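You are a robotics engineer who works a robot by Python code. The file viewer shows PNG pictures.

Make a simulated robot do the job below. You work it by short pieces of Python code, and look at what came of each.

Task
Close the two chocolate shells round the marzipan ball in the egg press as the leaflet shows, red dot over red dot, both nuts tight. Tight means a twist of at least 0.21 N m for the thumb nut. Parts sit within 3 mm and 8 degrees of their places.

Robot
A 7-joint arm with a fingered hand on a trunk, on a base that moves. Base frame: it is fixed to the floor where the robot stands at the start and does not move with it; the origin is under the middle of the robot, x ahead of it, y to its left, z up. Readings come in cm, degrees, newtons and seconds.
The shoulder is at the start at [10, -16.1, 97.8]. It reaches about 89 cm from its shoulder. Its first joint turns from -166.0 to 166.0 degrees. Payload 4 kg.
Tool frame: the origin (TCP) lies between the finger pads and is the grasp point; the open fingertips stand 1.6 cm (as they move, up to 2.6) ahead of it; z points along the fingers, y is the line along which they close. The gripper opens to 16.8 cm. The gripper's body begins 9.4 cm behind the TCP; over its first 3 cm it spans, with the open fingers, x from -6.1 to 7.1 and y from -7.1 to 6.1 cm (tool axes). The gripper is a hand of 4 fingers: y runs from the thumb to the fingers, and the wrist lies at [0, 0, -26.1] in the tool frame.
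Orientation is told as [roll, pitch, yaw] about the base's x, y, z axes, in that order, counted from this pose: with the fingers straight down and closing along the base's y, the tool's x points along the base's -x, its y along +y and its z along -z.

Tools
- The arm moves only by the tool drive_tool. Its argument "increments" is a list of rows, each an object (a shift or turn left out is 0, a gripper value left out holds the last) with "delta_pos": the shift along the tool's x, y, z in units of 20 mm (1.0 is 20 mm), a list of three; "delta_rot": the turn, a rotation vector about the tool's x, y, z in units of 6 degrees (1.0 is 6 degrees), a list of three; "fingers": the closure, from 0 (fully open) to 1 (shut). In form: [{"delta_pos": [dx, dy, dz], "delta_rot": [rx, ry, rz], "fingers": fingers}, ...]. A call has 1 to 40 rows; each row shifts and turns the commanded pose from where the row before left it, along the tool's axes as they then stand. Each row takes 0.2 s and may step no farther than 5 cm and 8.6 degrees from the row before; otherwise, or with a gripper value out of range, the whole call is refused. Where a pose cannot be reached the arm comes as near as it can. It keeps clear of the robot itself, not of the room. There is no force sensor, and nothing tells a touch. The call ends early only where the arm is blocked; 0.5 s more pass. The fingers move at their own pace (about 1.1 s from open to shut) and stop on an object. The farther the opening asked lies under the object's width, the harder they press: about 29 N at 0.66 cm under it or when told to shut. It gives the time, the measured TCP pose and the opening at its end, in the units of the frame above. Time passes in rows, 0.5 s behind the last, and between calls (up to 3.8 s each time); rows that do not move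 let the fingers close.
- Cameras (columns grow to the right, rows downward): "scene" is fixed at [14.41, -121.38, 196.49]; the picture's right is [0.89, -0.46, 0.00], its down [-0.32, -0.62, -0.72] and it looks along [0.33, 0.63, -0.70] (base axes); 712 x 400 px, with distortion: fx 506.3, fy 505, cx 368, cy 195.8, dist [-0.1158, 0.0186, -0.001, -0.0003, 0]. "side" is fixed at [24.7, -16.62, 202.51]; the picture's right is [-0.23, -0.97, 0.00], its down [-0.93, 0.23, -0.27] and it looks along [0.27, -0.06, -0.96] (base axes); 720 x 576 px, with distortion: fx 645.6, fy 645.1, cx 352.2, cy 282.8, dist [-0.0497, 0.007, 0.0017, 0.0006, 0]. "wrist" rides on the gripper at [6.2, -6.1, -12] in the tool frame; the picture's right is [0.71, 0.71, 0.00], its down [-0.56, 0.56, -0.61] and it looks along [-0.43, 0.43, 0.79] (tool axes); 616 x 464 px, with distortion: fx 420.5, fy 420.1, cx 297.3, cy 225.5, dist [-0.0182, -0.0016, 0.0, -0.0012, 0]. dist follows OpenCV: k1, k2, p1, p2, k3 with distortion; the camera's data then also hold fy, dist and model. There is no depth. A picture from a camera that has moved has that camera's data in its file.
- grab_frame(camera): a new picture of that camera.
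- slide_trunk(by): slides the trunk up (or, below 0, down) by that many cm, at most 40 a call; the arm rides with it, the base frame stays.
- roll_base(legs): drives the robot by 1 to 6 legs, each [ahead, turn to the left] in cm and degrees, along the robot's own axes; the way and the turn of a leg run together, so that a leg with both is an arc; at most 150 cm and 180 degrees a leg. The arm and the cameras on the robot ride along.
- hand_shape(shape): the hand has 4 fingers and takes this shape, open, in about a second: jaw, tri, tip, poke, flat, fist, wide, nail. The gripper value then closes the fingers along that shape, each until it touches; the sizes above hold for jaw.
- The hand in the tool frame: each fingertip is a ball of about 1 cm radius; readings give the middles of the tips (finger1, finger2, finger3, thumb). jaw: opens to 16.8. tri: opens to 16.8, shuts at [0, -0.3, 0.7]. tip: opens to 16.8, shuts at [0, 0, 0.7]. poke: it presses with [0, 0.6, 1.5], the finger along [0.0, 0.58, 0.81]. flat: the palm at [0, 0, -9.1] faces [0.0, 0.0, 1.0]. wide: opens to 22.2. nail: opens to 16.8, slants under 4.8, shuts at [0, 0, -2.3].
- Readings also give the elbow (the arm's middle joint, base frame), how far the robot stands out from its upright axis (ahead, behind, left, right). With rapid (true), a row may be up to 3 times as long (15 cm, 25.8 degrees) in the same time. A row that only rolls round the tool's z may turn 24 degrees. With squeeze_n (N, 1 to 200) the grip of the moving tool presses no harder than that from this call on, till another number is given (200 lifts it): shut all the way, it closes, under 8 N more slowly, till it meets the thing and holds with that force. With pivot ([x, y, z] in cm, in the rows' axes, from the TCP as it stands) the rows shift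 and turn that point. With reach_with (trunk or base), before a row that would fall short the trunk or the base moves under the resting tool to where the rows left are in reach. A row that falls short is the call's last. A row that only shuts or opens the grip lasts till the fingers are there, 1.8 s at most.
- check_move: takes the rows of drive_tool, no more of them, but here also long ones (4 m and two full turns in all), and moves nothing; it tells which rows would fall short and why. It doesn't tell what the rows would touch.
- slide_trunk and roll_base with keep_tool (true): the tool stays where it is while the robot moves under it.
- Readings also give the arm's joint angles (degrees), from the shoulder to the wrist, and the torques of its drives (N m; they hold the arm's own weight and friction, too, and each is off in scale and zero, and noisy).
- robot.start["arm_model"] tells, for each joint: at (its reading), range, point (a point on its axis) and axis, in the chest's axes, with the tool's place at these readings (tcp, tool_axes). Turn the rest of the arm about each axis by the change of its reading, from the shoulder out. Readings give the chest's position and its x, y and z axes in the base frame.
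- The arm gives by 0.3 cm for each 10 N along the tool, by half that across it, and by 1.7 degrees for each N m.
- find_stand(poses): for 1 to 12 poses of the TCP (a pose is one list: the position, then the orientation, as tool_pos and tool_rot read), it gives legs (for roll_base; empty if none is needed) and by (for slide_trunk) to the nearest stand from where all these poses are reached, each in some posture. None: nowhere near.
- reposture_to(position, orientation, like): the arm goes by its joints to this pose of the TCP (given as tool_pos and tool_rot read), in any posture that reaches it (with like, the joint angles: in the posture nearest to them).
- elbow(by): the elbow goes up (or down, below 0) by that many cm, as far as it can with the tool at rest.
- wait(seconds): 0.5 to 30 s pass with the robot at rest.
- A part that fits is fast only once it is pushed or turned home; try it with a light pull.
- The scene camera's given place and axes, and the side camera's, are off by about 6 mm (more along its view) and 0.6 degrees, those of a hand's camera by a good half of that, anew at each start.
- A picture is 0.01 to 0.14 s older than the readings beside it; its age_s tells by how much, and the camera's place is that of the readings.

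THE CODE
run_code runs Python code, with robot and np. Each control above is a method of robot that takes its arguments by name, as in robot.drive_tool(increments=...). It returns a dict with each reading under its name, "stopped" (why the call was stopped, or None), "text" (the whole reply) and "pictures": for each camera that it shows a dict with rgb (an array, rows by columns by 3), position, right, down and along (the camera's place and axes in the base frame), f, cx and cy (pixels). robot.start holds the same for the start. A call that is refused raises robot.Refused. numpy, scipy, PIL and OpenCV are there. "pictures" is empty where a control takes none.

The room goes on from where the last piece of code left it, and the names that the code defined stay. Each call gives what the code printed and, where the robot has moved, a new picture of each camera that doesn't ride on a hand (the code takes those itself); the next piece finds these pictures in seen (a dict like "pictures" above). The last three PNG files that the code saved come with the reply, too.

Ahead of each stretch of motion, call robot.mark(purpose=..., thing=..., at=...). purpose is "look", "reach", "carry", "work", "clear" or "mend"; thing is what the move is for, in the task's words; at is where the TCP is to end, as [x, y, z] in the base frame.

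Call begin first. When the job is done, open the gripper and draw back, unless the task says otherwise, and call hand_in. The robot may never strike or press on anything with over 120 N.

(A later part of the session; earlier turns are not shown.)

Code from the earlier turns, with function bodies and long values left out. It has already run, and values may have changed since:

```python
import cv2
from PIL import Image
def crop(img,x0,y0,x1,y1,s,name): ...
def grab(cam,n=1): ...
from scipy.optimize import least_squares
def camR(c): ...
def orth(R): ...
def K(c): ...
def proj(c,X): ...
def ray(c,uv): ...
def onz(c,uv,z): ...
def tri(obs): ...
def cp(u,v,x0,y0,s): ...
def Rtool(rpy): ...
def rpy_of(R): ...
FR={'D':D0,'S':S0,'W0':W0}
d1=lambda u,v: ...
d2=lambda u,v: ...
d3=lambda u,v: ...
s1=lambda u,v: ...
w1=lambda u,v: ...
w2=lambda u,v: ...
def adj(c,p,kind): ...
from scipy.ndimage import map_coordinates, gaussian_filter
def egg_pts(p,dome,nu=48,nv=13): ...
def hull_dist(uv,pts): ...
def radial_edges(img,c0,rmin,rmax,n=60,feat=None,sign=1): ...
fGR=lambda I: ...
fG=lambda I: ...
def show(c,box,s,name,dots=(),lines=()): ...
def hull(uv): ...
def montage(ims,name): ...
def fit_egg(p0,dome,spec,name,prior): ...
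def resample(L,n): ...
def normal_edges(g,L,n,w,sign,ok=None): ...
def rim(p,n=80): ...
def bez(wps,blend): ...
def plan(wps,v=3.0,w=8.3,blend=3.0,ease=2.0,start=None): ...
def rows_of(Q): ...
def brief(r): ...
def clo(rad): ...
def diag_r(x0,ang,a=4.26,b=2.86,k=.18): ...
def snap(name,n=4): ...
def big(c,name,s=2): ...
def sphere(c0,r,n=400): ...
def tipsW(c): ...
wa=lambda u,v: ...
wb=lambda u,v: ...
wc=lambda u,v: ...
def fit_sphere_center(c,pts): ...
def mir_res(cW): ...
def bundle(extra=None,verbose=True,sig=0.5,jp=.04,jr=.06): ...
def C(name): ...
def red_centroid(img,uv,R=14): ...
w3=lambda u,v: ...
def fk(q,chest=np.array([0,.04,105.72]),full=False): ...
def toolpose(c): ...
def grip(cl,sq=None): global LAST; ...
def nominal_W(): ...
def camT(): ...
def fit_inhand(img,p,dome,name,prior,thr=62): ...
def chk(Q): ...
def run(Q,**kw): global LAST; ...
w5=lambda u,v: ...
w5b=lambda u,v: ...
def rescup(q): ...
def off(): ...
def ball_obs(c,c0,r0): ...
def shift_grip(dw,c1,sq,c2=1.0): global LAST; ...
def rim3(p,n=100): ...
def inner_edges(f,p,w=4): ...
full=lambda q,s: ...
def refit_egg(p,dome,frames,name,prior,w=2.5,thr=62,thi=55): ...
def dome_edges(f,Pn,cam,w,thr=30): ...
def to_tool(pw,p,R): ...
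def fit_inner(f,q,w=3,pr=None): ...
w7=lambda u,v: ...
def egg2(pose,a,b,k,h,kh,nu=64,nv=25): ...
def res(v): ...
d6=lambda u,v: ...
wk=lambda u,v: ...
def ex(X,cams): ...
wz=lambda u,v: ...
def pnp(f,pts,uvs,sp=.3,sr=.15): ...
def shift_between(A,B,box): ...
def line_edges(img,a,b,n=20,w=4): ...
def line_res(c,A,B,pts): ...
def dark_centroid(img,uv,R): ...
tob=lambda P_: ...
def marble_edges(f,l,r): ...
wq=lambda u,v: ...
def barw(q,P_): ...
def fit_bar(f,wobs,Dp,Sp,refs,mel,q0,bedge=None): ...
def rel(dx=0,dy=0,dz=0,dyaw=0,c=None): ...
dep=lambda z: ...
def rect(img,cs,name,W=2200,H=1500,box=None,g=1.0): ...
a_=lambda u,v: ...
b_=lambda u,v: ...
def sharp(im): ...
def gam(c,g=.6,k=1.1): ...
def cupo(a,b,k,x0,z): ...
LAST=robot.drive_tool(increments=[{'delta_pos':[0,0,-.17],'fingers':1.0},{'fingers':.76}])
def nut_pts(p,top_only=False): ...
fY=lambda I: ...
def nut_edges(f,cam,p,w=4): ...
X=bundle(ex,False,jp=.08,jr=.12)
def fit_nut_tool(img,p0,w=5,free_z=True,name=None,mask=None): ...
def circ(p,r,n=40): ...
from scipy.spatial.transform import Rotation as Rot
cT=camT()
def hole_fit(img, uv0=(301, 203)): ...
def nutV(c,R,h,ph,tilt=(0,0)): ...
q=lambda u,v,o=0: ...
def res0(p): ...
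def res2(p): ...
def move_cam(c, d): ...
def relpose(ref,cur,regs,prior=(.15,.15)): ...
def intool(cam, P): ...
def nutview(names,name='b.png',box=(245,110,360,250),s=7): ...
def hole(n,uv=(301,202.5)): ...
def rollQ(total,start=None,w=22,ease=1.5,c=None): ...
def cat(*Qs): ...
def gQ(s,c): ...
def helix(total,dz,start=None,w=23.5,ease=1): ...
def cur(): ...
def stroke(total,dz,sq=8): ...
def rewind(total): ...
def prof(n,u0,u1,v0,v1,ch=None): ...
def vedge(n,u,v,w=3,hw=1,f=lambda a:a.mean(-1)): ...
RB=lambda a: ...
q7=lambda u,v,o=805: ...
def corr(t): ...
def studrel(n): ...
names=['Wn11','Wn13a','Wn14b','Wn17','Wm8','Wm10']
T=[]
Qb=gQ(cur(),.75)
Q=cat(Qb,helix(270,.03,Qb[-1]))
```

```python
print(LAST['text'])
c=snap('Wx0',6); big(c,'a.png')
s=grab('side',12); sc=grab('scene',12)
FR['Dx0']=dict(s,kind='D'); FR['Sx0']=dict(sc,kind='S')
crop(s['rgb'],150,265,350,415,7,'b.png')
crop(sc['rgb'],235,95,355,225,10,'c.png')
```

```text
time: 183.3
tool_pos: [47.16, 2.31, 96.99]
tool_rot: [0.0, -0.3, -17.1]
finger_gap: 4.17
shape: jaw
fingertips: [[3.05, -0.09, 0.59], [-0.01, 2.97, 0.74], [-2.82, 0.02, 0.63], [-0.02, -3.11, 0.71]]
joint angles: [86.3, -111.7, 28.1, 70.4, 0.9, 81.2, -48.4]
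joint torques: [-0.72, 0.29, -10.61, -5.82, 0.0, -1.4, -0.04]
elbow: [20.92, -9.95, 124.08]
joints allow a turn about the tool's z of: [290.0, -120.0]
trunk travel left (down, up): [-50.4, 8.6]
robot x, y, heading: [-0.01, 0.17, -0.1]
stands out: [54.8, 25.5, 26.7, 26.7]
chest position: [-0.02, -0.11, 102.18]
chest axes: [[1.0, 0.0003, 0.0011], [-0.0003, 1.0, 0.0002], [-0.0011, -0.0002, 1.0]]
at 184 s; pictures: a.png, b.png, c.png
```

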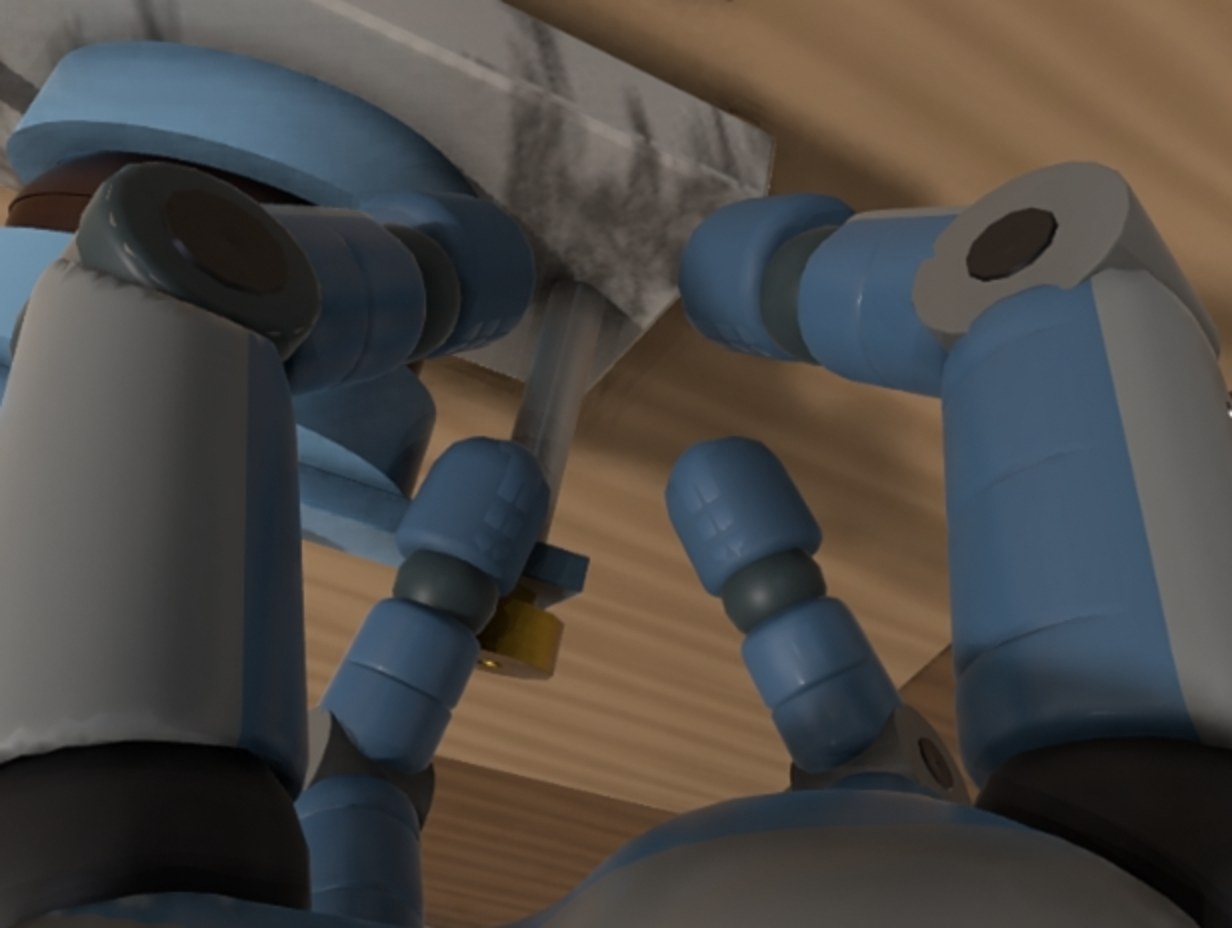

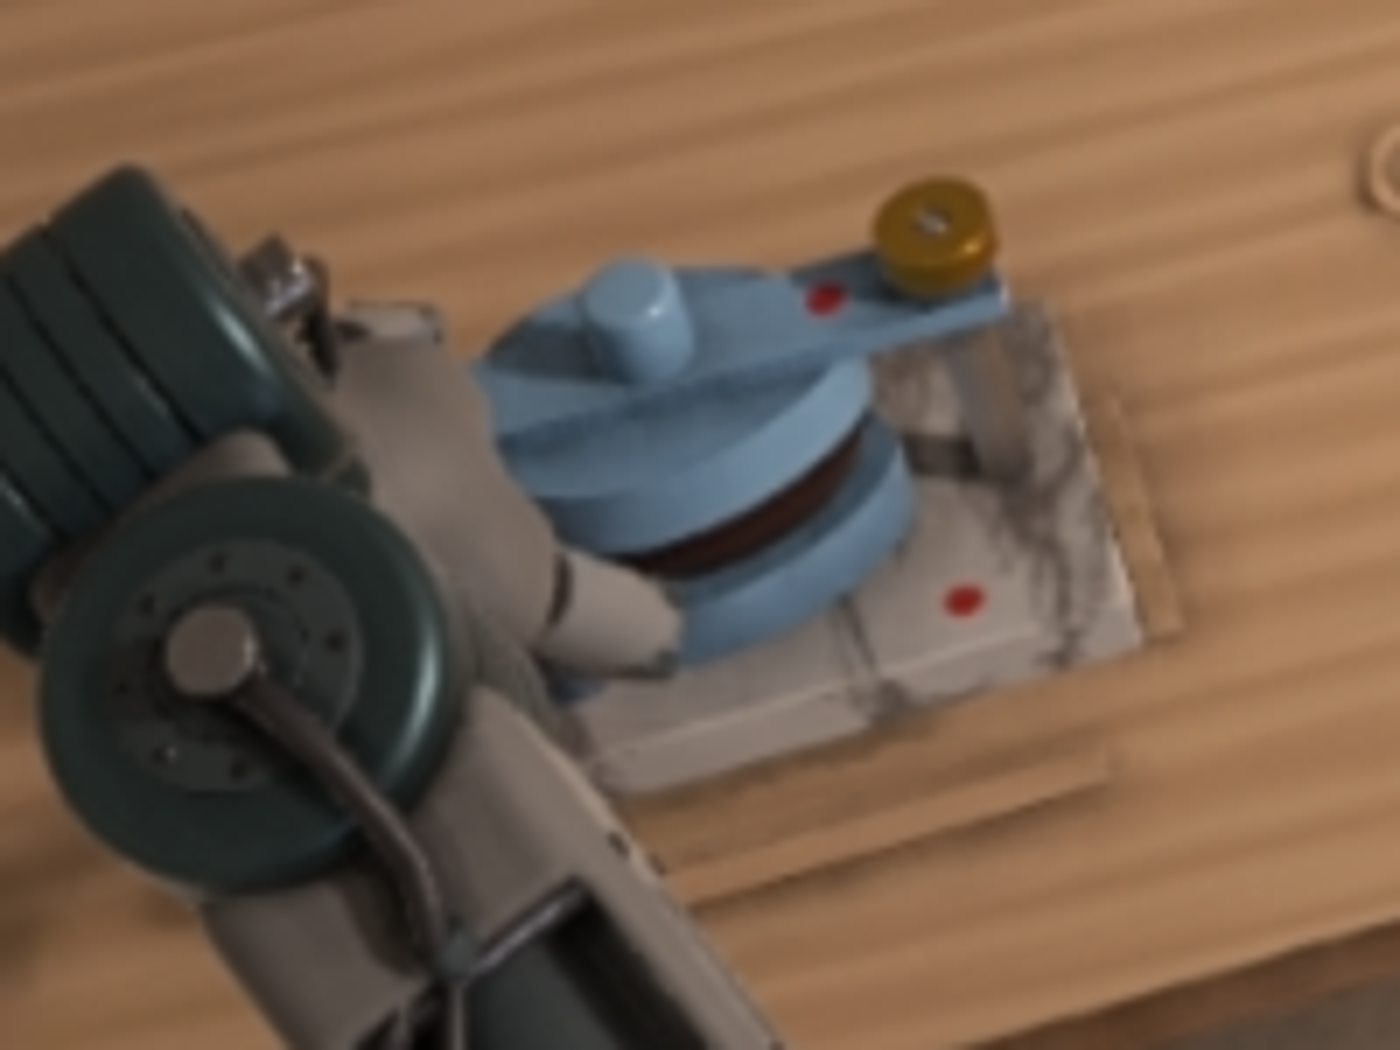

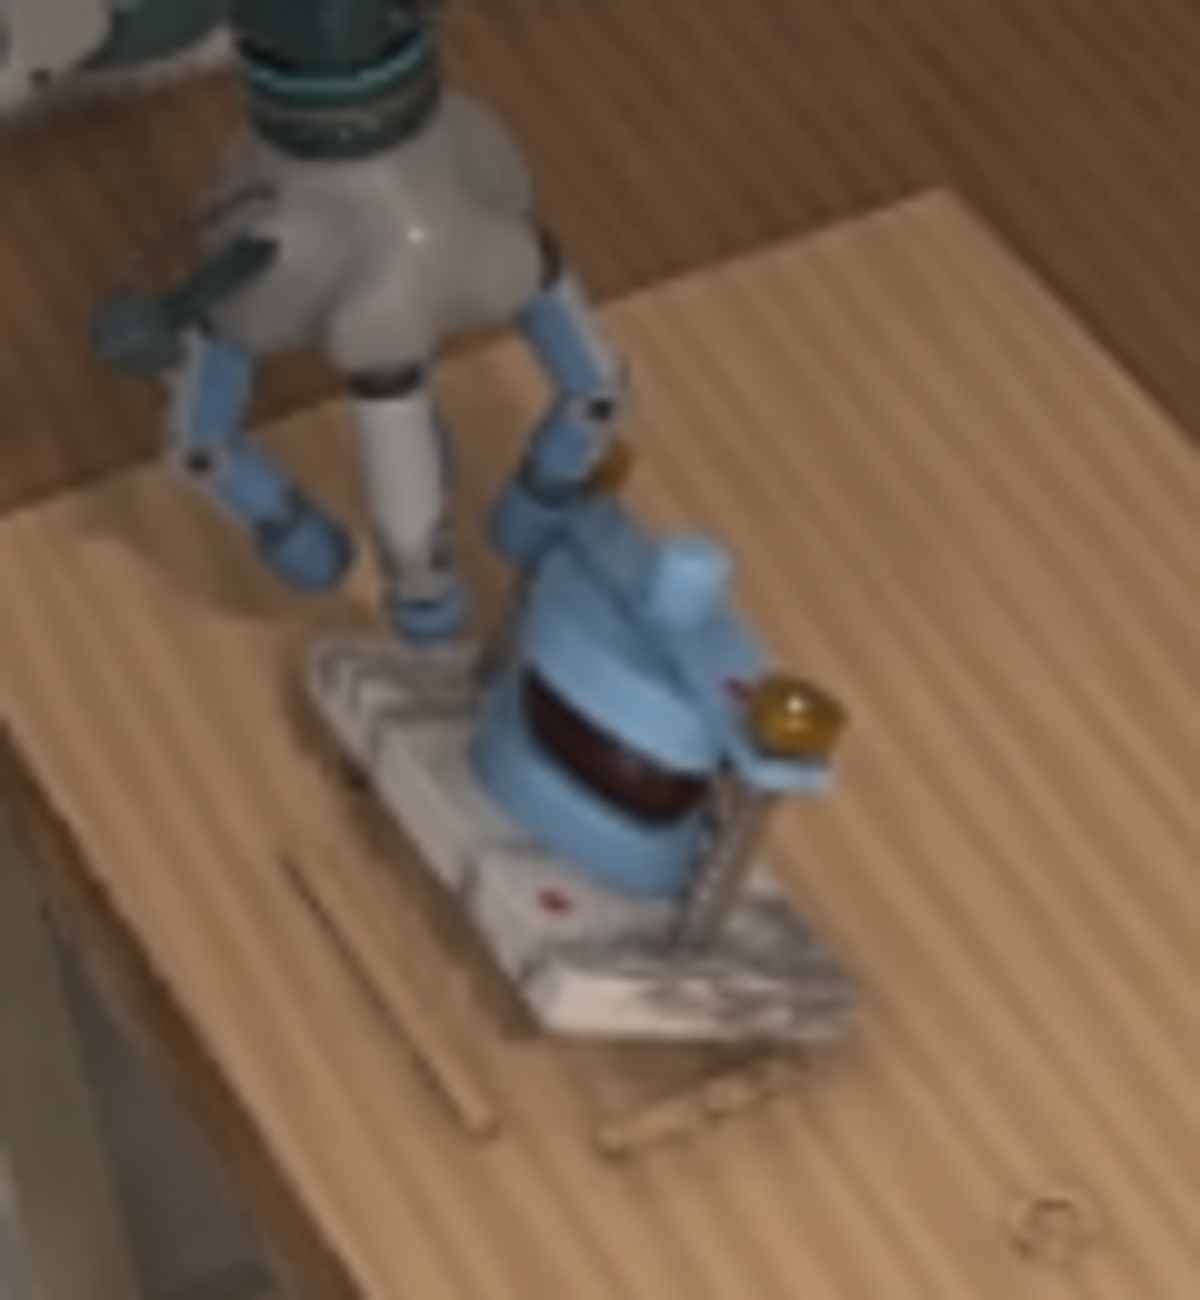

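```python
print({k:np.round(v,2).tolist() for k,v in X.items()})
g=(255*(FR['Wx0']['rgb']/255.)**.7).astype(np.uint8)
crop(g,130,180,330,360,7,'a.png')
crop((255*(FR['Sx0']['rgb']/255.)**.8).astype(np.uint8),258,120,328,205,16,'b.png')
crop(g,200,0,460,220,5,'c.png')
```

```text
{'dot': [44.23, -10.53, 87.16], 'ball': [55.88, -24.48, 87.0], 'nutR': [63.88, -25.15, 86.85], 'nutL': [69.65, 2.81, 86.86], 'bNR': [37.59, -35.33, 85.03], 'bFR': [79.26, -33.21, 85.05], 'bFL': [76.21, 26.5, 85.06], 'bNL': [34.54, 24.37, 85.03], 'postR': [48.25, -12.35, 96.3], 'postL': [47.5, 2.27, 96.28], 'bardot': [60.86, 18.63, 88.05], 'barholeF': [63.71, 19.06, 88.05], 'knob': [56.34, 17.94, 90.06], 'mFR': [53.75, -14.04, 87.13], 'mFL': [52.82, 4.82, 87.16], 'peg1': [69.52, -17.74, 86.06], 'peg2': [69.09, -9.82, 86.14], 'mNR': [42.98, -14.73, 87.21], 'shR': [48.25, -12.34, 93.94], 'bat1': [45.19, -15.58, 85.83], 'vein1': [53.35, -6.03, 87.17], 'vein2': [42.72, -8.15, 87.18], 'barholeN': [49.13, 16.79, 88.05]}
at 184 s; pictures: a.png, b.png, c.png
```

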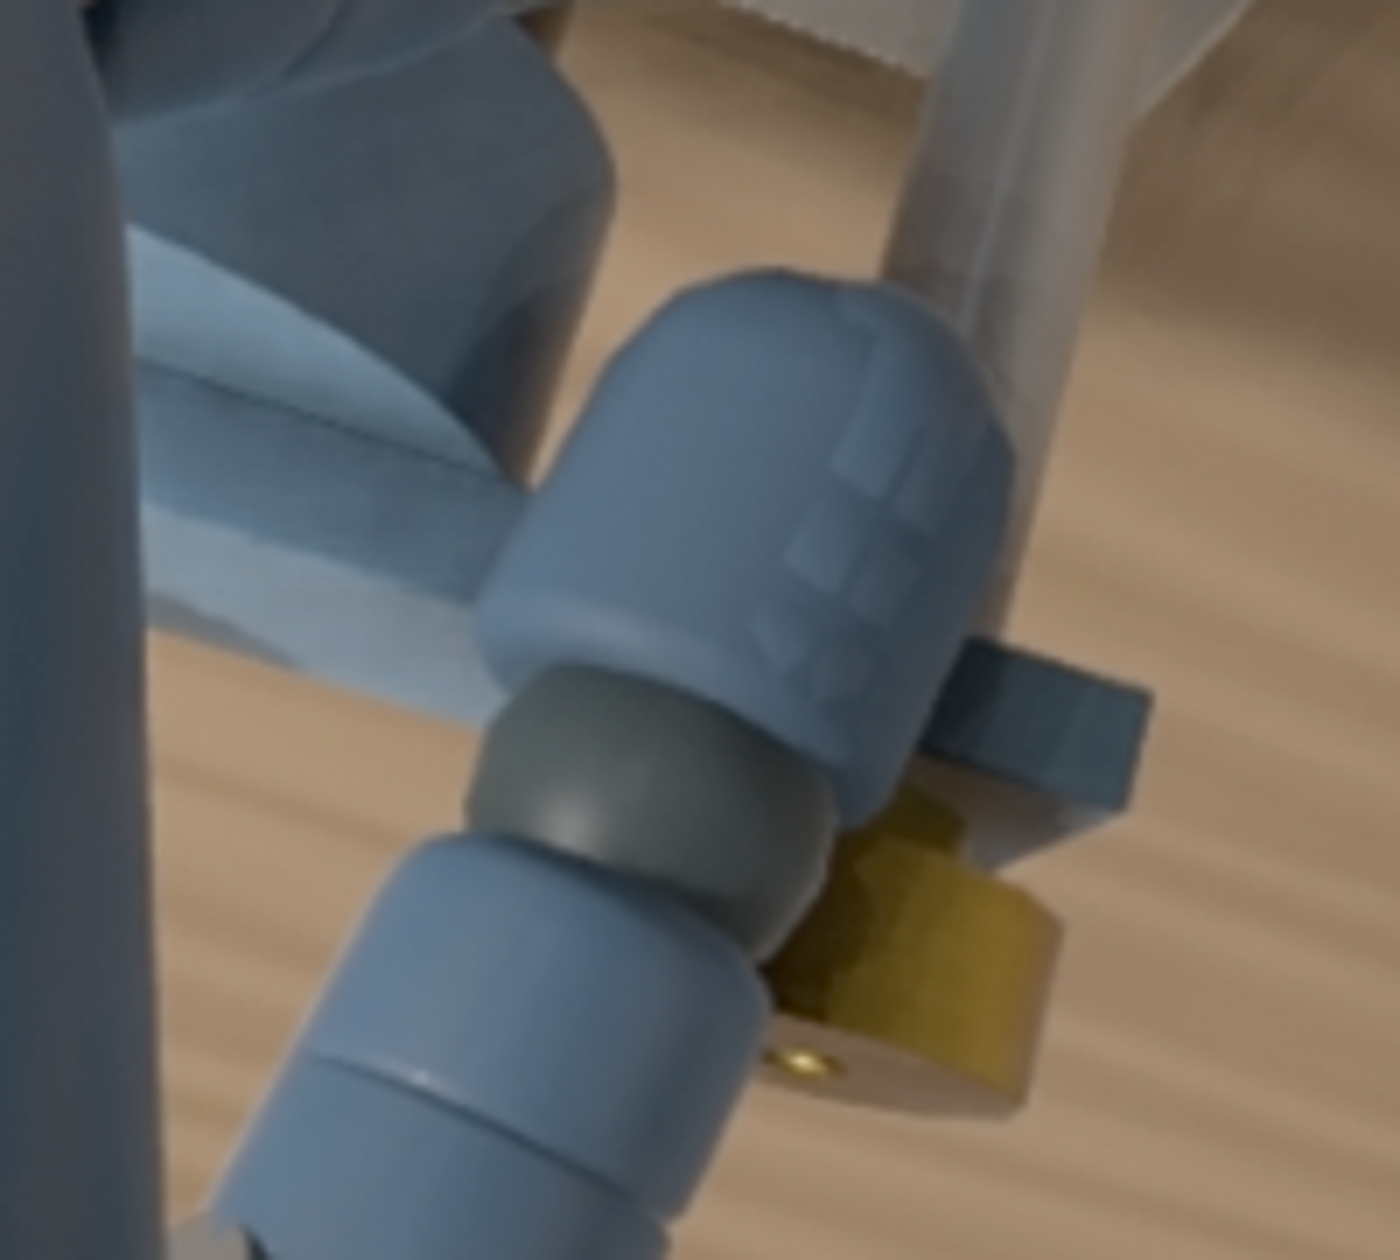

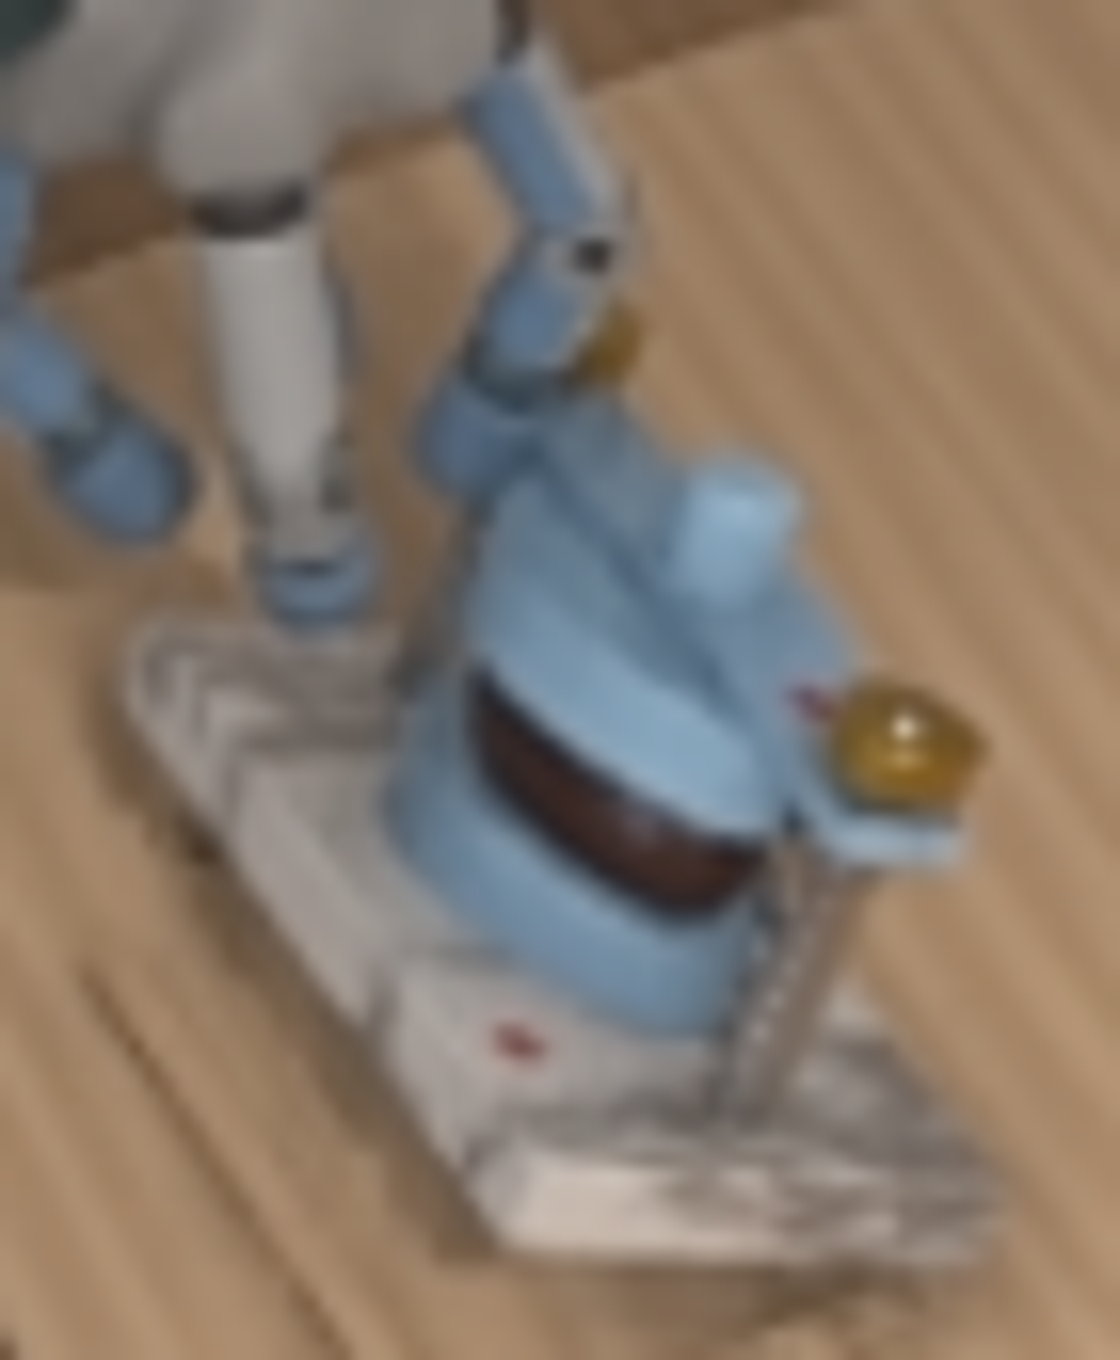

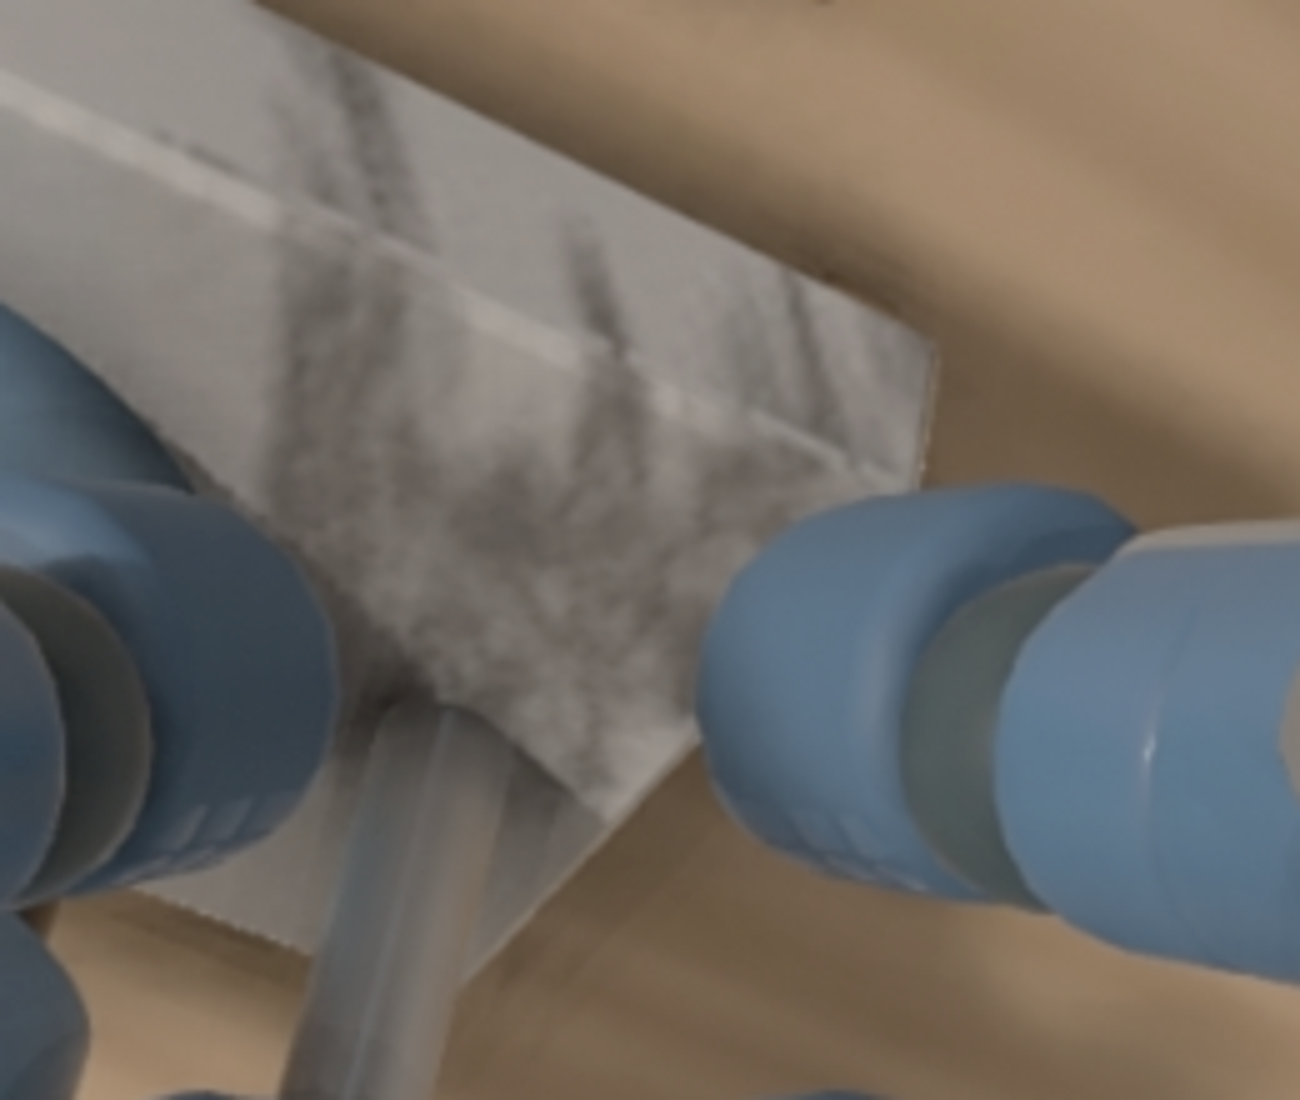

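```python
Y0=2.94; R0=Rot.from_euler('z',Y0,degrees=True).as_matrix(); O0=np.array([47.875,-5.04,85.05])
loc=lambda P:R0.T@(np.array(P)-O0)
print({k:np.round(loc(X[k]),2).tolist() for k in('dot','postR','postL','mFR','mFL','mNR','bat1')})
M={'studR':[0,-7.32,11.25],'studL':[0,7.32,11.25],'knob':[0,0,11.7],'bardot':[0,-4.57,9.7],'dot':loc(X['dot']),'NRb':[-5.4,-9.44,0],'NLb':[-5.4,9.44,0],'NLt':[-5.4,9.44,2.1],'NRt':[-5.4,-9.44,2.1],'barNLb':[-1.37,8.5,8.9],'barNLt':[-1.37,8.5,9.7],'FRt':[5.4,-9.44,2.1],'FLt':[5.4,9.44,2.1]}
M={k:np.array(v,float) for k,v in M.items()}
obs=[]
for k,uv in dict(studR=(932,222),bardot=(826,298),knob=(628,292),dot=(964,600),NRb=(1142,642)).items(): obs.append(('Dx0',k,cp(*uv,150,265,7),.6))
for k,uv in dict(studR=(905,728),knob=(743,490),dot=(520,1042),bardot=(810,702),NRb=(510,1245)).items(): obs.append(('Sx0',k,cp(*uv,258,120,16),.6))
for k,uv in dict(studL=(800,1060),barNLb=(1153,693),barNLt=(1125,812)).items(): obs.append(('Wx0',k,cp(*uv,130,180,7),2))
for k,uv in dict(NLb=(938,345),NLt=(915,485)).items(): obs.append(('Wx0',k,cp(*uv,200,0,5),2))
def W_(p,P): return O0+p[:3]+(R0@Rot.from_rotvec(np.radians(p[3:])).as_matrix()@np.atleast_2d(P).T).T
def fitpress(obs,p0=np.zeros(6)):
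    s=least_squares(lambda p:np.concatenate([(proj(C(f),W_(p,M[k]))[0]-uv)/sg for f,k,uv,sg in obs]),p0,loss='soft_l1')
    print('pose',s.x); print([(f[0],k,np.round(proj(C(f),W_(s.x,M[k]))[0]-uv,1).tolist()) for f,k,uv,sg in obs]); return s.x
pp=fitpress(obs,[1,0,2,0,25,0])
for nm,P in dict(FRb=[5.4,-9.44,0],FLb=[5.4,9.44,0],NRb=[-5.4,-9.44,0],NLb=[-5.4,9.44,0],studL=M['studL'],studR=M['studR'],barNLt=M['barNLt'],barNLb=M['barNLb']).items():
    w=W_(pp,P)[0]; print(nm,w,'nest frame',loc(w))
p,R=toolpose(FR['Wx0']); p=(p+np.array(LAST['tool_pos']))/2
Rp=R0@Rot.from_rotvec(np.radians(pp[3:])).as_matrix()
for t in LAST['fingertips']:
    w=p+R@np.array(t); print('tip',w,'press frame',Rp.T@(w-O0-pp[:3]))
```

```text
{'dot': [-3.92, -5.29, 2.11], 'postR': [-0.0, -7.32, 11.25], 'postL': [-0.0, 7.32, 11.23], 'mFR': [5.4, -9.29, 2.08], 'mFL': [5.45, 9.59, 2.11], 'mNR': [-5.39, -9.42, 2.16], 'bat1': [-3.22, -10.39, 0.78]}
pose [ 0.68  0.2   2.82  0.15 27.45  0.2 ]
[('D', 'studR', [-0.6, 0.2]), ('D', 'bardot', [0.8, -0.2]), ('D', 'knob', [-0.1, 0.7]), ('D', 'dot', [-1.3, -0.5]), ('D', 'NRb', [0.1, 0.3]), ('S', 'studR', [0.1, -1.2]), ('S', 'knob', [-0.1, -0.8]), ('S', 'dot', [0.3, -0.2]), ('S', 'bardot', [0.2, -0.4]), ('S', 'NRb', [0.4, 0.7]), ('W', 'studL', [-1.1, -1.1]), ('W', 'barNLb', [-1.5, -1.6]), ('W', 'barNLt', [-1.5, -0.1]), ('W', 'NLb', [1.5, -1.8]), ('W', 'NLt', [1.0, 7.0])]
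FRb [ 53.85 -14.    85.35] nest frame [ 5.51 -9.26  0.3 ]
FLb [52.83  4.85 85.41] nest frame [5.46 9.62 0.36]
NRb [ 44.28 -14.54  90.33] nest frame [-4.08 -9.3   5.28]
NLb [43.26  4.31 90.39] nest frame [-4.13  9.58  5.34]
studL [53.34  2.71 97.88] nest frame [ 5.86  7.46 12.83]
studR [ 54.13 -11.91  97.83] nest frame [ 5.9  -7.18 12.78]
barNLt [51.35  3.79 97.14] nest frame [ 3.92  8.64 12.09]
barNLb [50.98  3.77 96.43] nest frame [ 3.55  8.64 11.38]
tip [44.3   3.11 96.35] press frame [-7.28  8.21  5.74]
tip [48.13  5.14 96.23] press frame [-3.74 10.02  7.44]
tip [49.95  1.49 96.36] press frame [-2.37  6.28  8.31]
tip [46.35 -0.68 96.25] press frame [-5.61  4.31  6.51]
at 184 s; pictures: none, as the robot has not moved
```

```python
def onplane(c,uv,ax,val):
    d=ray(c,uv)[0]; return c['position']+d*(val-c['position'][ax])/d[ax]
for off_ in(1.0,1.2):
    print(onplane(cT,w2(215,240),0,off_), onplane(cT,w2(1012,243),1,-off_))
# far finger 3 (plane y=0): ball joint and link
for nm,uv in dict(ball=(223*2,297*2),mid=(400,690),mid2=(360,790),tip=(485,495)).items(): print(nm,onplane(cT,w2(*uv),1,0))
for nm,uv in dict(ball=(773,597),mid=(815,690),tip=(730,495)).items(): print(nm,onplane(cT,w2(*uv),0,0))
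# cap size from side view of tilted press
Q=plan([rel(-3,0,-1)],v=.4); print(robot.check_move(increments=rows_of(Q))['text'])
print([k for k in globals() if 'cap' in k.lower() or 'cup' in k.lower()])
```

```text
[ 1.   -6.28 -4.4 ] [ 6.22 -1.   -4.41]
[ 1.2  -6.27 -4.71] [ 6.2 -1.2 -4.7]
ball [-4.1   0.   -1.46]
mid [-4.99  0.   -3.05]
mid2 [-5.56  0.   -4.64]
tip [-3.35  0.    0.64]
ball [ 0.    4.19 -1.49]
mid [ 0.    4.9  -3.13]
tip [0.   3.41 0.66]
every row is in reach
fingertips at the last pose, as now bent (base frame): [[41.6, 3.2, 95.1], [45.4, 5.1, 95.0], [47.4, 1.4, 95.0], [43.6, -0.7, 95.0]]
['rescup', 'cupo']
at 184 s; pictures: scene, side
```

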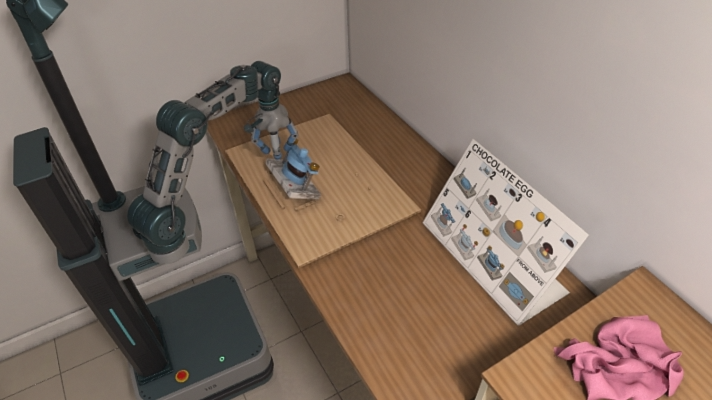

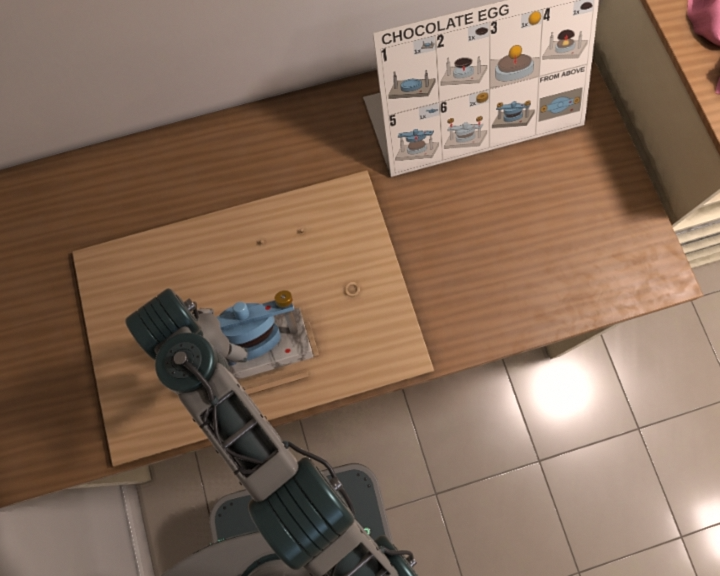

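```python
PIV=np.array([5.48,0,.3])
def to_press(Pn,th):
    # nest frame -> press frame at tilt th (deg)
    Rm=Rot.from_rotvec([0,np.radians(th),0]).as_matrix(); return (Pn-PIV)@Rm+[5.4,-.18,0]
def sdf_parts(P):
    def box(P,c,h): q=np.abs(P-c)-h; return np.linalg.norm(np.maximum(q,0),axis=1)+np.minimum(q.max(1),0)
    def cyl(P,c,r,z0,z1):
        q=np.c_[np.hypot(P[:,0]-c[0],P[:,1]-c[1])-r,np.abs(P[:,2]-(z0+z1)/2)-(z1-z0)/2]; return np.linalg.norm(np.maximum(q,0),axis=1)+np.minimum(q.max(1),0)
    a=np.linspace(0,2*np.pi,120); E=np.c_[4.2*np.cos(a),5.8*np.sin(a)]
    de=np.linalg.norm(P[:,None,:2]-E,axis=2).min(1)*np.where((P[:,0]/4.2)**2+(P[:,1]/5.8)**2<1,-1,1)
    q=np.c_[de,np.abs(P[:,2]-5.5)-3.4]; cap=np.linalg.norm(np.maximum(q,0),axis=1)+np.minimum(q.max(1),0)
    return dict(bar=box(P,np.array([0,0,9.3]),np.array([1.37,8.5,.4])),nut=cyl(P,(0,7.32),1.47,10.1,11.3),cap=cap,knob=cyl(P,(0,0),1.2,9.7,11.7),post=cyl(P,(0,7.32),.7,2,8.9))
def fingerpts(tcp,yaw):
    Rt=Rtool([0,0,yaw]); prof=np.array([[3.0,.65],[4.15,-1.5],[6.25,-4.5]]); s=np.linspace(0,2,25); rz=np.c_[np.interp(s,[0,1,2],prof[:,0]),np.interp(s,[0,1,2],prof[:,1])]
    out={}
    for nm,dv in dict(f1=(1,0),f2=(0,1),f3=(-1,0),th=(0,-1)).items():
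        out[nm]=(tcp+np.c_[rz[:,0]*dv[0],rz[:,0]*dv[1],rz[:,1]]@Rt.T-O0)@R0
    return out,rz
def contact(tcp,yaw):
    F,rz=fingerpts(tcp,yaw)
    for th in np.arange(34,-.01,-.25):
        best=min(((v.min(),f,k,rz[v.argmin(),1]) for f,Pn in F.items() for k,v in sdf_parts(to_press(Pn,th)).items()))
        if best[0]<.92: break
    allv={f:min((round(v.min()-.92,2),k) for k,v in sdf_parts(to_press(Pn,th)).items()) for f,Pn in F.items()}
    return th,best[1:],np.round(to_press(F['f3'],th)[0],2),allv
tcp0=np.array([47.25,2.3,96.96]); print(contact(tcp0,-17.1))
tip0=fingerpts(tcp0,-17.1)[0]['f3'][0]; v0=tip0-PIV; r0=np.hypot(v0[0],v0[2]); a0=np.degrees(np.arctan2(v0[0],v0[2])); print(r0,a0)
def arc(phi,dr):
    a=np.radians(a0-phi); r=r0+dr; return R0@np.array([r*np.sin(a)-v0[0],0,r*np.cos(a)-v0[2]])
for DR in(0,.6,1.2):
    print('DR',DR)
    for phi in(5,10,15,20,25,30,35,40,45):
        d=arc(phi,DR*min(phi/35,1)); print(phi,np.round(d,2),*contact(tcp0+d,-17.1))
```

```text
(np.float64(27.75), ('f3', 'bar', np.float64(0.11250000000000004)), array([-2.28,  6.15,  8.34]), {'f1': (np.float64(5.0), 'cap'), 'f2': (np.float64(2.3), 'bar'), 'f3': (np.float64(-0.0), 'bar'), 'th': (np.float64(1.55), 'cap')})
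11.339572225718316 -14.866387486078636
DR 0
5 [-0.94 -0.05 -0.3 ] 23.25 ('f3', 'bar', np.float64(-0.6041666666666664)) [-2.35  6.15  8.28] {'f1': (np.float64(5.2), 'cap'), 'f2': (np.float64(2.38), 'bar'), 'f3': (np.float64(-0.02), 'bar'), 'th': (np.float64(1.73), 'cap')}
10 [-1.86 -0.1  -0.67] 19.25 ('f3', 'bar', np.float64(-0.7833333333333331)) [-2.49  6.15  8.14] {'f1': (np.float64(5.43), 'cap'), 'f2': (np.float64(2.54), 'bar'), 'f3': (np.float64(-0.0), 'bar'), 'th': (np.float64(1.95), 'cap')}
15 [-2.73 -0.14 -1.13] 15.25 ('f3', 'bar', np.float64(-1.1416666666666666)) [-2.63  6.15  8.  ] {'f1': (np.float64(5.63), 'cap'), 'f2': (np.float64(2.68), 'bar'), 'f3': (np.float64(-0.01), 'bar'), 'th': (np.float64(2.15), 'cap')}
20 [-3.57 -0.18 -1.66] 11.5 ('f3', 'bar', np.float64(-1.3208333333333333)) [-2.81  6.15  7.82] {'f1': (np.float64(5.83), 'cap'), 'f2': (np.float64(2.84), 'bar'), 'f3': (np.float64(-0.02), 'bar'), 'th': (np.float64(2.36), 'cap')}
25 [-4.35 -0.22 -2.26] 8.5 ('f3', 'bar', np.float64(-1.7499999999999998)) [-3.08  6.15  7.53] {'f1': (np.float64(6.09), 'cap'), 'f2': (np.float64(3.1), 'bar'), 'f3': (np.float64(-0.0), 'bar'), 'th': (np.float64(2.64), 'cap')}
30 [-5.08 -0.26 -2.92] 6.0 ('f3', 'bar', np.float64(-2.25)) [-3.4   6.15  7.16] {'f1': (np.float64(6.38), 'cap'), 'f2': (np.float64(3.41), 'bar'), 'f3': (np.float64(-0.0), 'bar'), 'th': (np.float64(2.95), 'cap')}
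35 [-5.75 -0.3  -3.65] 4.25 ('f3', 'bar', np.float64(-2.7499999999999996)) [-3.79  6.15  6.65] {'f1': (np.float64(6.71), 'cap'), 'f2': (np.float64(3.78), 'bar'), 'f3': (np.float64(-0.01), 'bar'), 'th': (np.float64(3.32), 'cap')}
40 [-6.36 -0.33 -4.43] 6.75 ('f3', 'cap', np.float64(-3.0)) [-4.58  6.15  5.39] {'f1': (np.float64(7.35), 'cap'), 'f2': (np.float64(4.77), 'bar'), 'f3': (np.float64(-0.0), 'cap'), 'th': (np.float64(4.05), 'cap')}
45 [-6.89 -0.35 -5.27] 9.75 ('f3', 'cap', np.float64(-4.25)) [-5.23  6.15  3.95] {'f1': (np.float64(7.88), 'cap'), 'f2': (np.float64(5.8), 'bar'), 'f3': (np.float64(-0.01), 'cap'), 'th': (np.float64(4.63), 'cap')}
DR 0.6
5 [-0.97 -0.05 -0.21] 23.0 ('f3', 'bar', np.float64(-0.6041666666666664)) [-2.37  6.15  8.37] {'f1': (np.float64(5.23), 'cap'), 'f2': (np.float64(2.36), 'bar'), 'f3': (np.float64(-0.0), 'bar'), 'th': (np.float64(1.76), 'cap')}
10 [-1.93 -0.1  -0.52] 18.25 ('f3', 'bar', np.float64(-0.6041666666666664)) [-2.47  6.15  8.4 ] {'f1': (np.float64(5.43), 'cap'), 'f2': (np.float64(2.43), 'bar'), 'f3': (np.float64(-0.02), 'bar'), 'th': (np.float64(1.95), 'cap')}
15 [-2.86 -0.15 -0.9 ] 13.75 ('f3', 'bar', np.float64(-0.7833333333333331)) [-2.6   6.15  8.4 ] {'f1': (np.float64(5.63), 'cap'), 'f2': (np.float64(2.53), 'bar'), 'f3': (np.float64(-0.01), 'bar'), 'th': (np.float64(2.14), 'cap')}
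20 [-3.76 -0.19 -1.37] 9.25 ('f3', 'bar', np.float64(-0.7833333333333331)) [-2.73  6.15  8.39] {'f1': (np.float64(5.81), 'cap'), 'f2': (np.float64(2.64), 'bar'), 'f3': (np.float64(-0.01), 'bar'), 'th': (np.float64(2.32), 'cap')}
25 [-4.63 -0.24 -1.93] 5.25 ('f3', 'nut', np.float64(-2.25)) [-2.94  6.15  8.3 ] {'f1': (np.float64(6.01), 'cap'), 'f2': (np.float64(2.82), 'bar'), 'f3': (np.float64(-0.0), 'nut'), 'th': (np.float64(2.54), 'cap')}
30 [-5.45 -0.28 -2.56] 1.75 ('f3', 'nut', np.float64(-2.7499999999999996)) [-3.22  6.15  8.14] {'f1': (np.float64(6.25), 'cap'), 'f2': (np.float64(3.06), 'bar'), 'f3': (np.float64(-0.0), 'nut'), 'th': (np.float64(2.8), 'cap')}
35 [-6.21 -0.32 -3.26] 0.0 ('f3', 'nut', np.float64(-3.25)) [-3.73  6.15  7.7 ] {'f1': (np.float64(6.68), 'cap'), 'f2': (np.float64(3.53), 'bar'), 'f3': (np.float64(0.13), 'nut'), 'th': (np.float64(3.27), 'cap')}
40 [-6.85 -0.35 -4.09] 0.0 ('f3', 'cap', np.float64(-1.9999999999999996)) [-4.36  6.15  6.87] {'f1': (np.float64(7.21), 'cap'), 'f2': (np.float64(4.15), 'bar'), 'f3': (np.float64(0.28), 'cap'), 'th': (np.float64(3.87), 'cap')}
45 [-7.41 -0.38 -4.97] 0.0 ('f3', 'cap', np.float64(-2.7499999999999996)) [-4.93  6.15  5.99] {'f1': (np.float64(7.69), 'cap'), 'f2': (np.float64(4.71), 'bar'), 'f3': (np.float64(0.14), 'cap'), 'th': (np.float64(4.4), 'cap')}
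DR 1.2
5 [-1.   -0.05 -0.13] 22.5 ('f3', 'bar', np.float64(-0.42499999999999993)) [-2.36  6.15  8.5 ] {'f1': (np.float64(5.23), 'cap'), 'f2': (np.float64(2.3), 'bar'), 'f3': (np.float64(-0.02), 'bar'), 'th': (np.float64(1.76), 'cap')}
10 [-2.   -0.1  -0.36] 17.5 ('f3', 'bar', np.float64(-0.42499999999999993)) [-2.47  6.15  8.63] {'f1': (np.float64(5.45), 'cap'), 'f2': (np.float64(2.37), 'bar'), 'f3': (np.float64(-0.0), 'bar'), 'th': (np.float64(1.96), 'cap')}
15 [-2.99 -0.15 -0.68] 12.25 ('f3', 'bar', np.float64(-0.42499999999999993)) [-2.55  6.15  8.79] {'f1': (np.float64(5.62), 'cap'), 'f2': (np.float64(2.41), 'bar'), 'f3': (np.float64(-0.0), 'bar'), 'th': (np.float64(2.12), 'cap')}
20 [-3.96 -0.2  -1.09] 7.25 ('f3', 'nut', np.float64(-1.7499999999999998)) [-2.66  6.15  8.92] {'f1': (np.float64(5.77), 'cap'), 'f2': (np.float64(2.5), 'bar'), 'f3': (np.float64(-0.0), 'nut'), 'th': (np.float64(2.27), 'cap')}
25 [-4.9  -0.25 -1.6 ] 2.75 ('f3', 'nut', np.float64(-1.7499999999999998)) [-2.86  6.15  8.98] {'f1': (np.float64(5.96), 'cap'), 'f2': (np.float64(2.68), 'bar'), 'f3': (np.float64(-0.01), 'nut'), 'th': (np.float64(2.47), 'cap')}
30 [-5.81 -0.3  -2.19] 0.0 ('f3', 'nut', np.float64(-2.25)) [-3.33  6.15  8.77] {'f1': (np.float64(6.34), 'cap'), 'f2': (np.float64(3.12), 'bar'), 'f3': (np.float64(0.14), 'nut'), 'th': (np.float64(2.9), 'cap')}
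35 [-6.67 -0.34 -2.88] 0.0 ('f3', 'nut', np.float64(-3.0)) [-4.19  6.15  8.08] {'f1': (np.float64(7.06), 'cap'), 'f2': (np.float64(3.93), 'bar'), 'f3': (np.float64(0.54), 'nut'), 'th': (np.float64(3.71), 'cap')}
40 [-7.34 -0.38 -3.74] 0.0 ('f3', 'nut', np.float64(-4.0)) [-4.86  6.15  7.22] {'f1': (np.float64(7.62), 'cap'), 'f2': (np.float64(4.57), 'bar'), 'f3': (np.float64(0.74), 'nut'), 'th': (np.float64(4.33), 'cap')}
45 [-7.93 -0.41 -4.66] 0.0 ('f3', 'cap', np.float64(-2.7499999999999996)) [-5.44  6.15  6.3 ] {'f1': (np.float64(8.13), 'cap'), 'f2': (np.float64(5.15), 'bar'), 'f3': (np.float64(0.61), 'cap'), 'th': (np.float64(4.89), 'cap')}
at 184 s; pictures: none, as the robot has not moved
```

```python
CM0=cur().copy()
def arcQ(p0,p1,step=1.2):
    n=int(np.ceil((p1-p0)/step+1)); tt=np.arange(n)+.5; vel=np.minimum(1,np.minimum(tt,n-tt)/1.5); ph=np.r_[p0,p0+(p1-p0)*np.cumsum(vel)/vel.sum()]
    return np.array([CM0+np.r_[arc(f,1.3*f/35),0,0] for f in ph])
def look(tag):
    c=snap('Wx'+tag,4); s=grab('side',6); sc=grab('scene',6); FR['Dx'+tag]=dict(s,kind='D'); FR['Sx'+tag]=dict(sc,kind='S')
    big(c,'a.png'); crop(s['rgb'],150,265,350,415,7,'b.png'); crop(sc['rgb'],235,95,355,225,10,'c.png')
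    # tilt from the bar's dot and the base's dot in the side picture
    im=s['rgb'].astype(float); f=im[...,0]-1.9*im[...,1]; f=gaussian_filter(f,1); best=None
    for th in np.arange(-2,35,.25):
        Rm=Rot.from_rotvec([0,np.radians(th),0]).as_matrix()
        uv=proj(C('Dx'+tag),O0+R0@(Rm@(M['bardot']-[5.4,-.18,0])+PIV))[0]; v=map_coordinates(f,[[uv[1]],[uv[0]]],order=1)[0]
        if best is None or v>best[0]: best=(v,th,uv)
    print('tilt',best)
Q=arcQ(0,9); print(np.round(Q,2))
if chk(Q):
    robot.mark(purpose='mend',thing='egg press',at=[42.0,2.0,95.0])
    run(Q,squeeze_n=30); look('1')
```

```text
[[ 47.77   2.3   96.45 -18.     0.75]
 [ 47.69   2.3   96.44 -18.     0.75]
 [ 47.45   2.29  96.42 -18.     0.75]
 [ 47.21   2.28  96.4  -18.     0.75]
 [ 46.98   2.26  96.36 -18.     0.75]
 [ 46.74   2.25  96.33 -18.     0.75]
 [ 46.51   2.24  96.28 -18.     0.75]
 [ 46.27   2.23  96.24 -18.     0.75]
 [ 46.03   2.22  96.18 -18.     0.75]
 [ 45.95   2.21  96.17 -18.     0.75]]
9 every row is in reach
{'stopped': None, 'time': 186.0, 'tool_pos': [45.49, 2.3, 96.45], 'tool_rot': [0.0, -0.1, -17.0], 'finger_gap': 4.12, 'fingertips': [[3.05, -0.09, 0.59], [-0.01, 2.97, 0.74], [-2.9, -0.02, 0.66], [-0.02, -3.11, 0.71]], 'joint angles': [89.0, -114.7, 25.9, 74.5, 0.3, 79.5, -47.5], 'joint torques': [-1.71, 0.66, -12.34, -7.01, -0.1, -1.56, -0.06]}
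cmd [45.95  2.21 96.17] -18.0 0.75 rows 9 | cam-tool [45.54  2.21 96.38] [ -0.02  -0.16 -17.06] chest z 102.17
tilt (np.float64(22.425793795265662), np.float64(18.0), array([270.98, 317.37]))
at 186 s; pictures: scene, side, a.png, b.png, c.png
```

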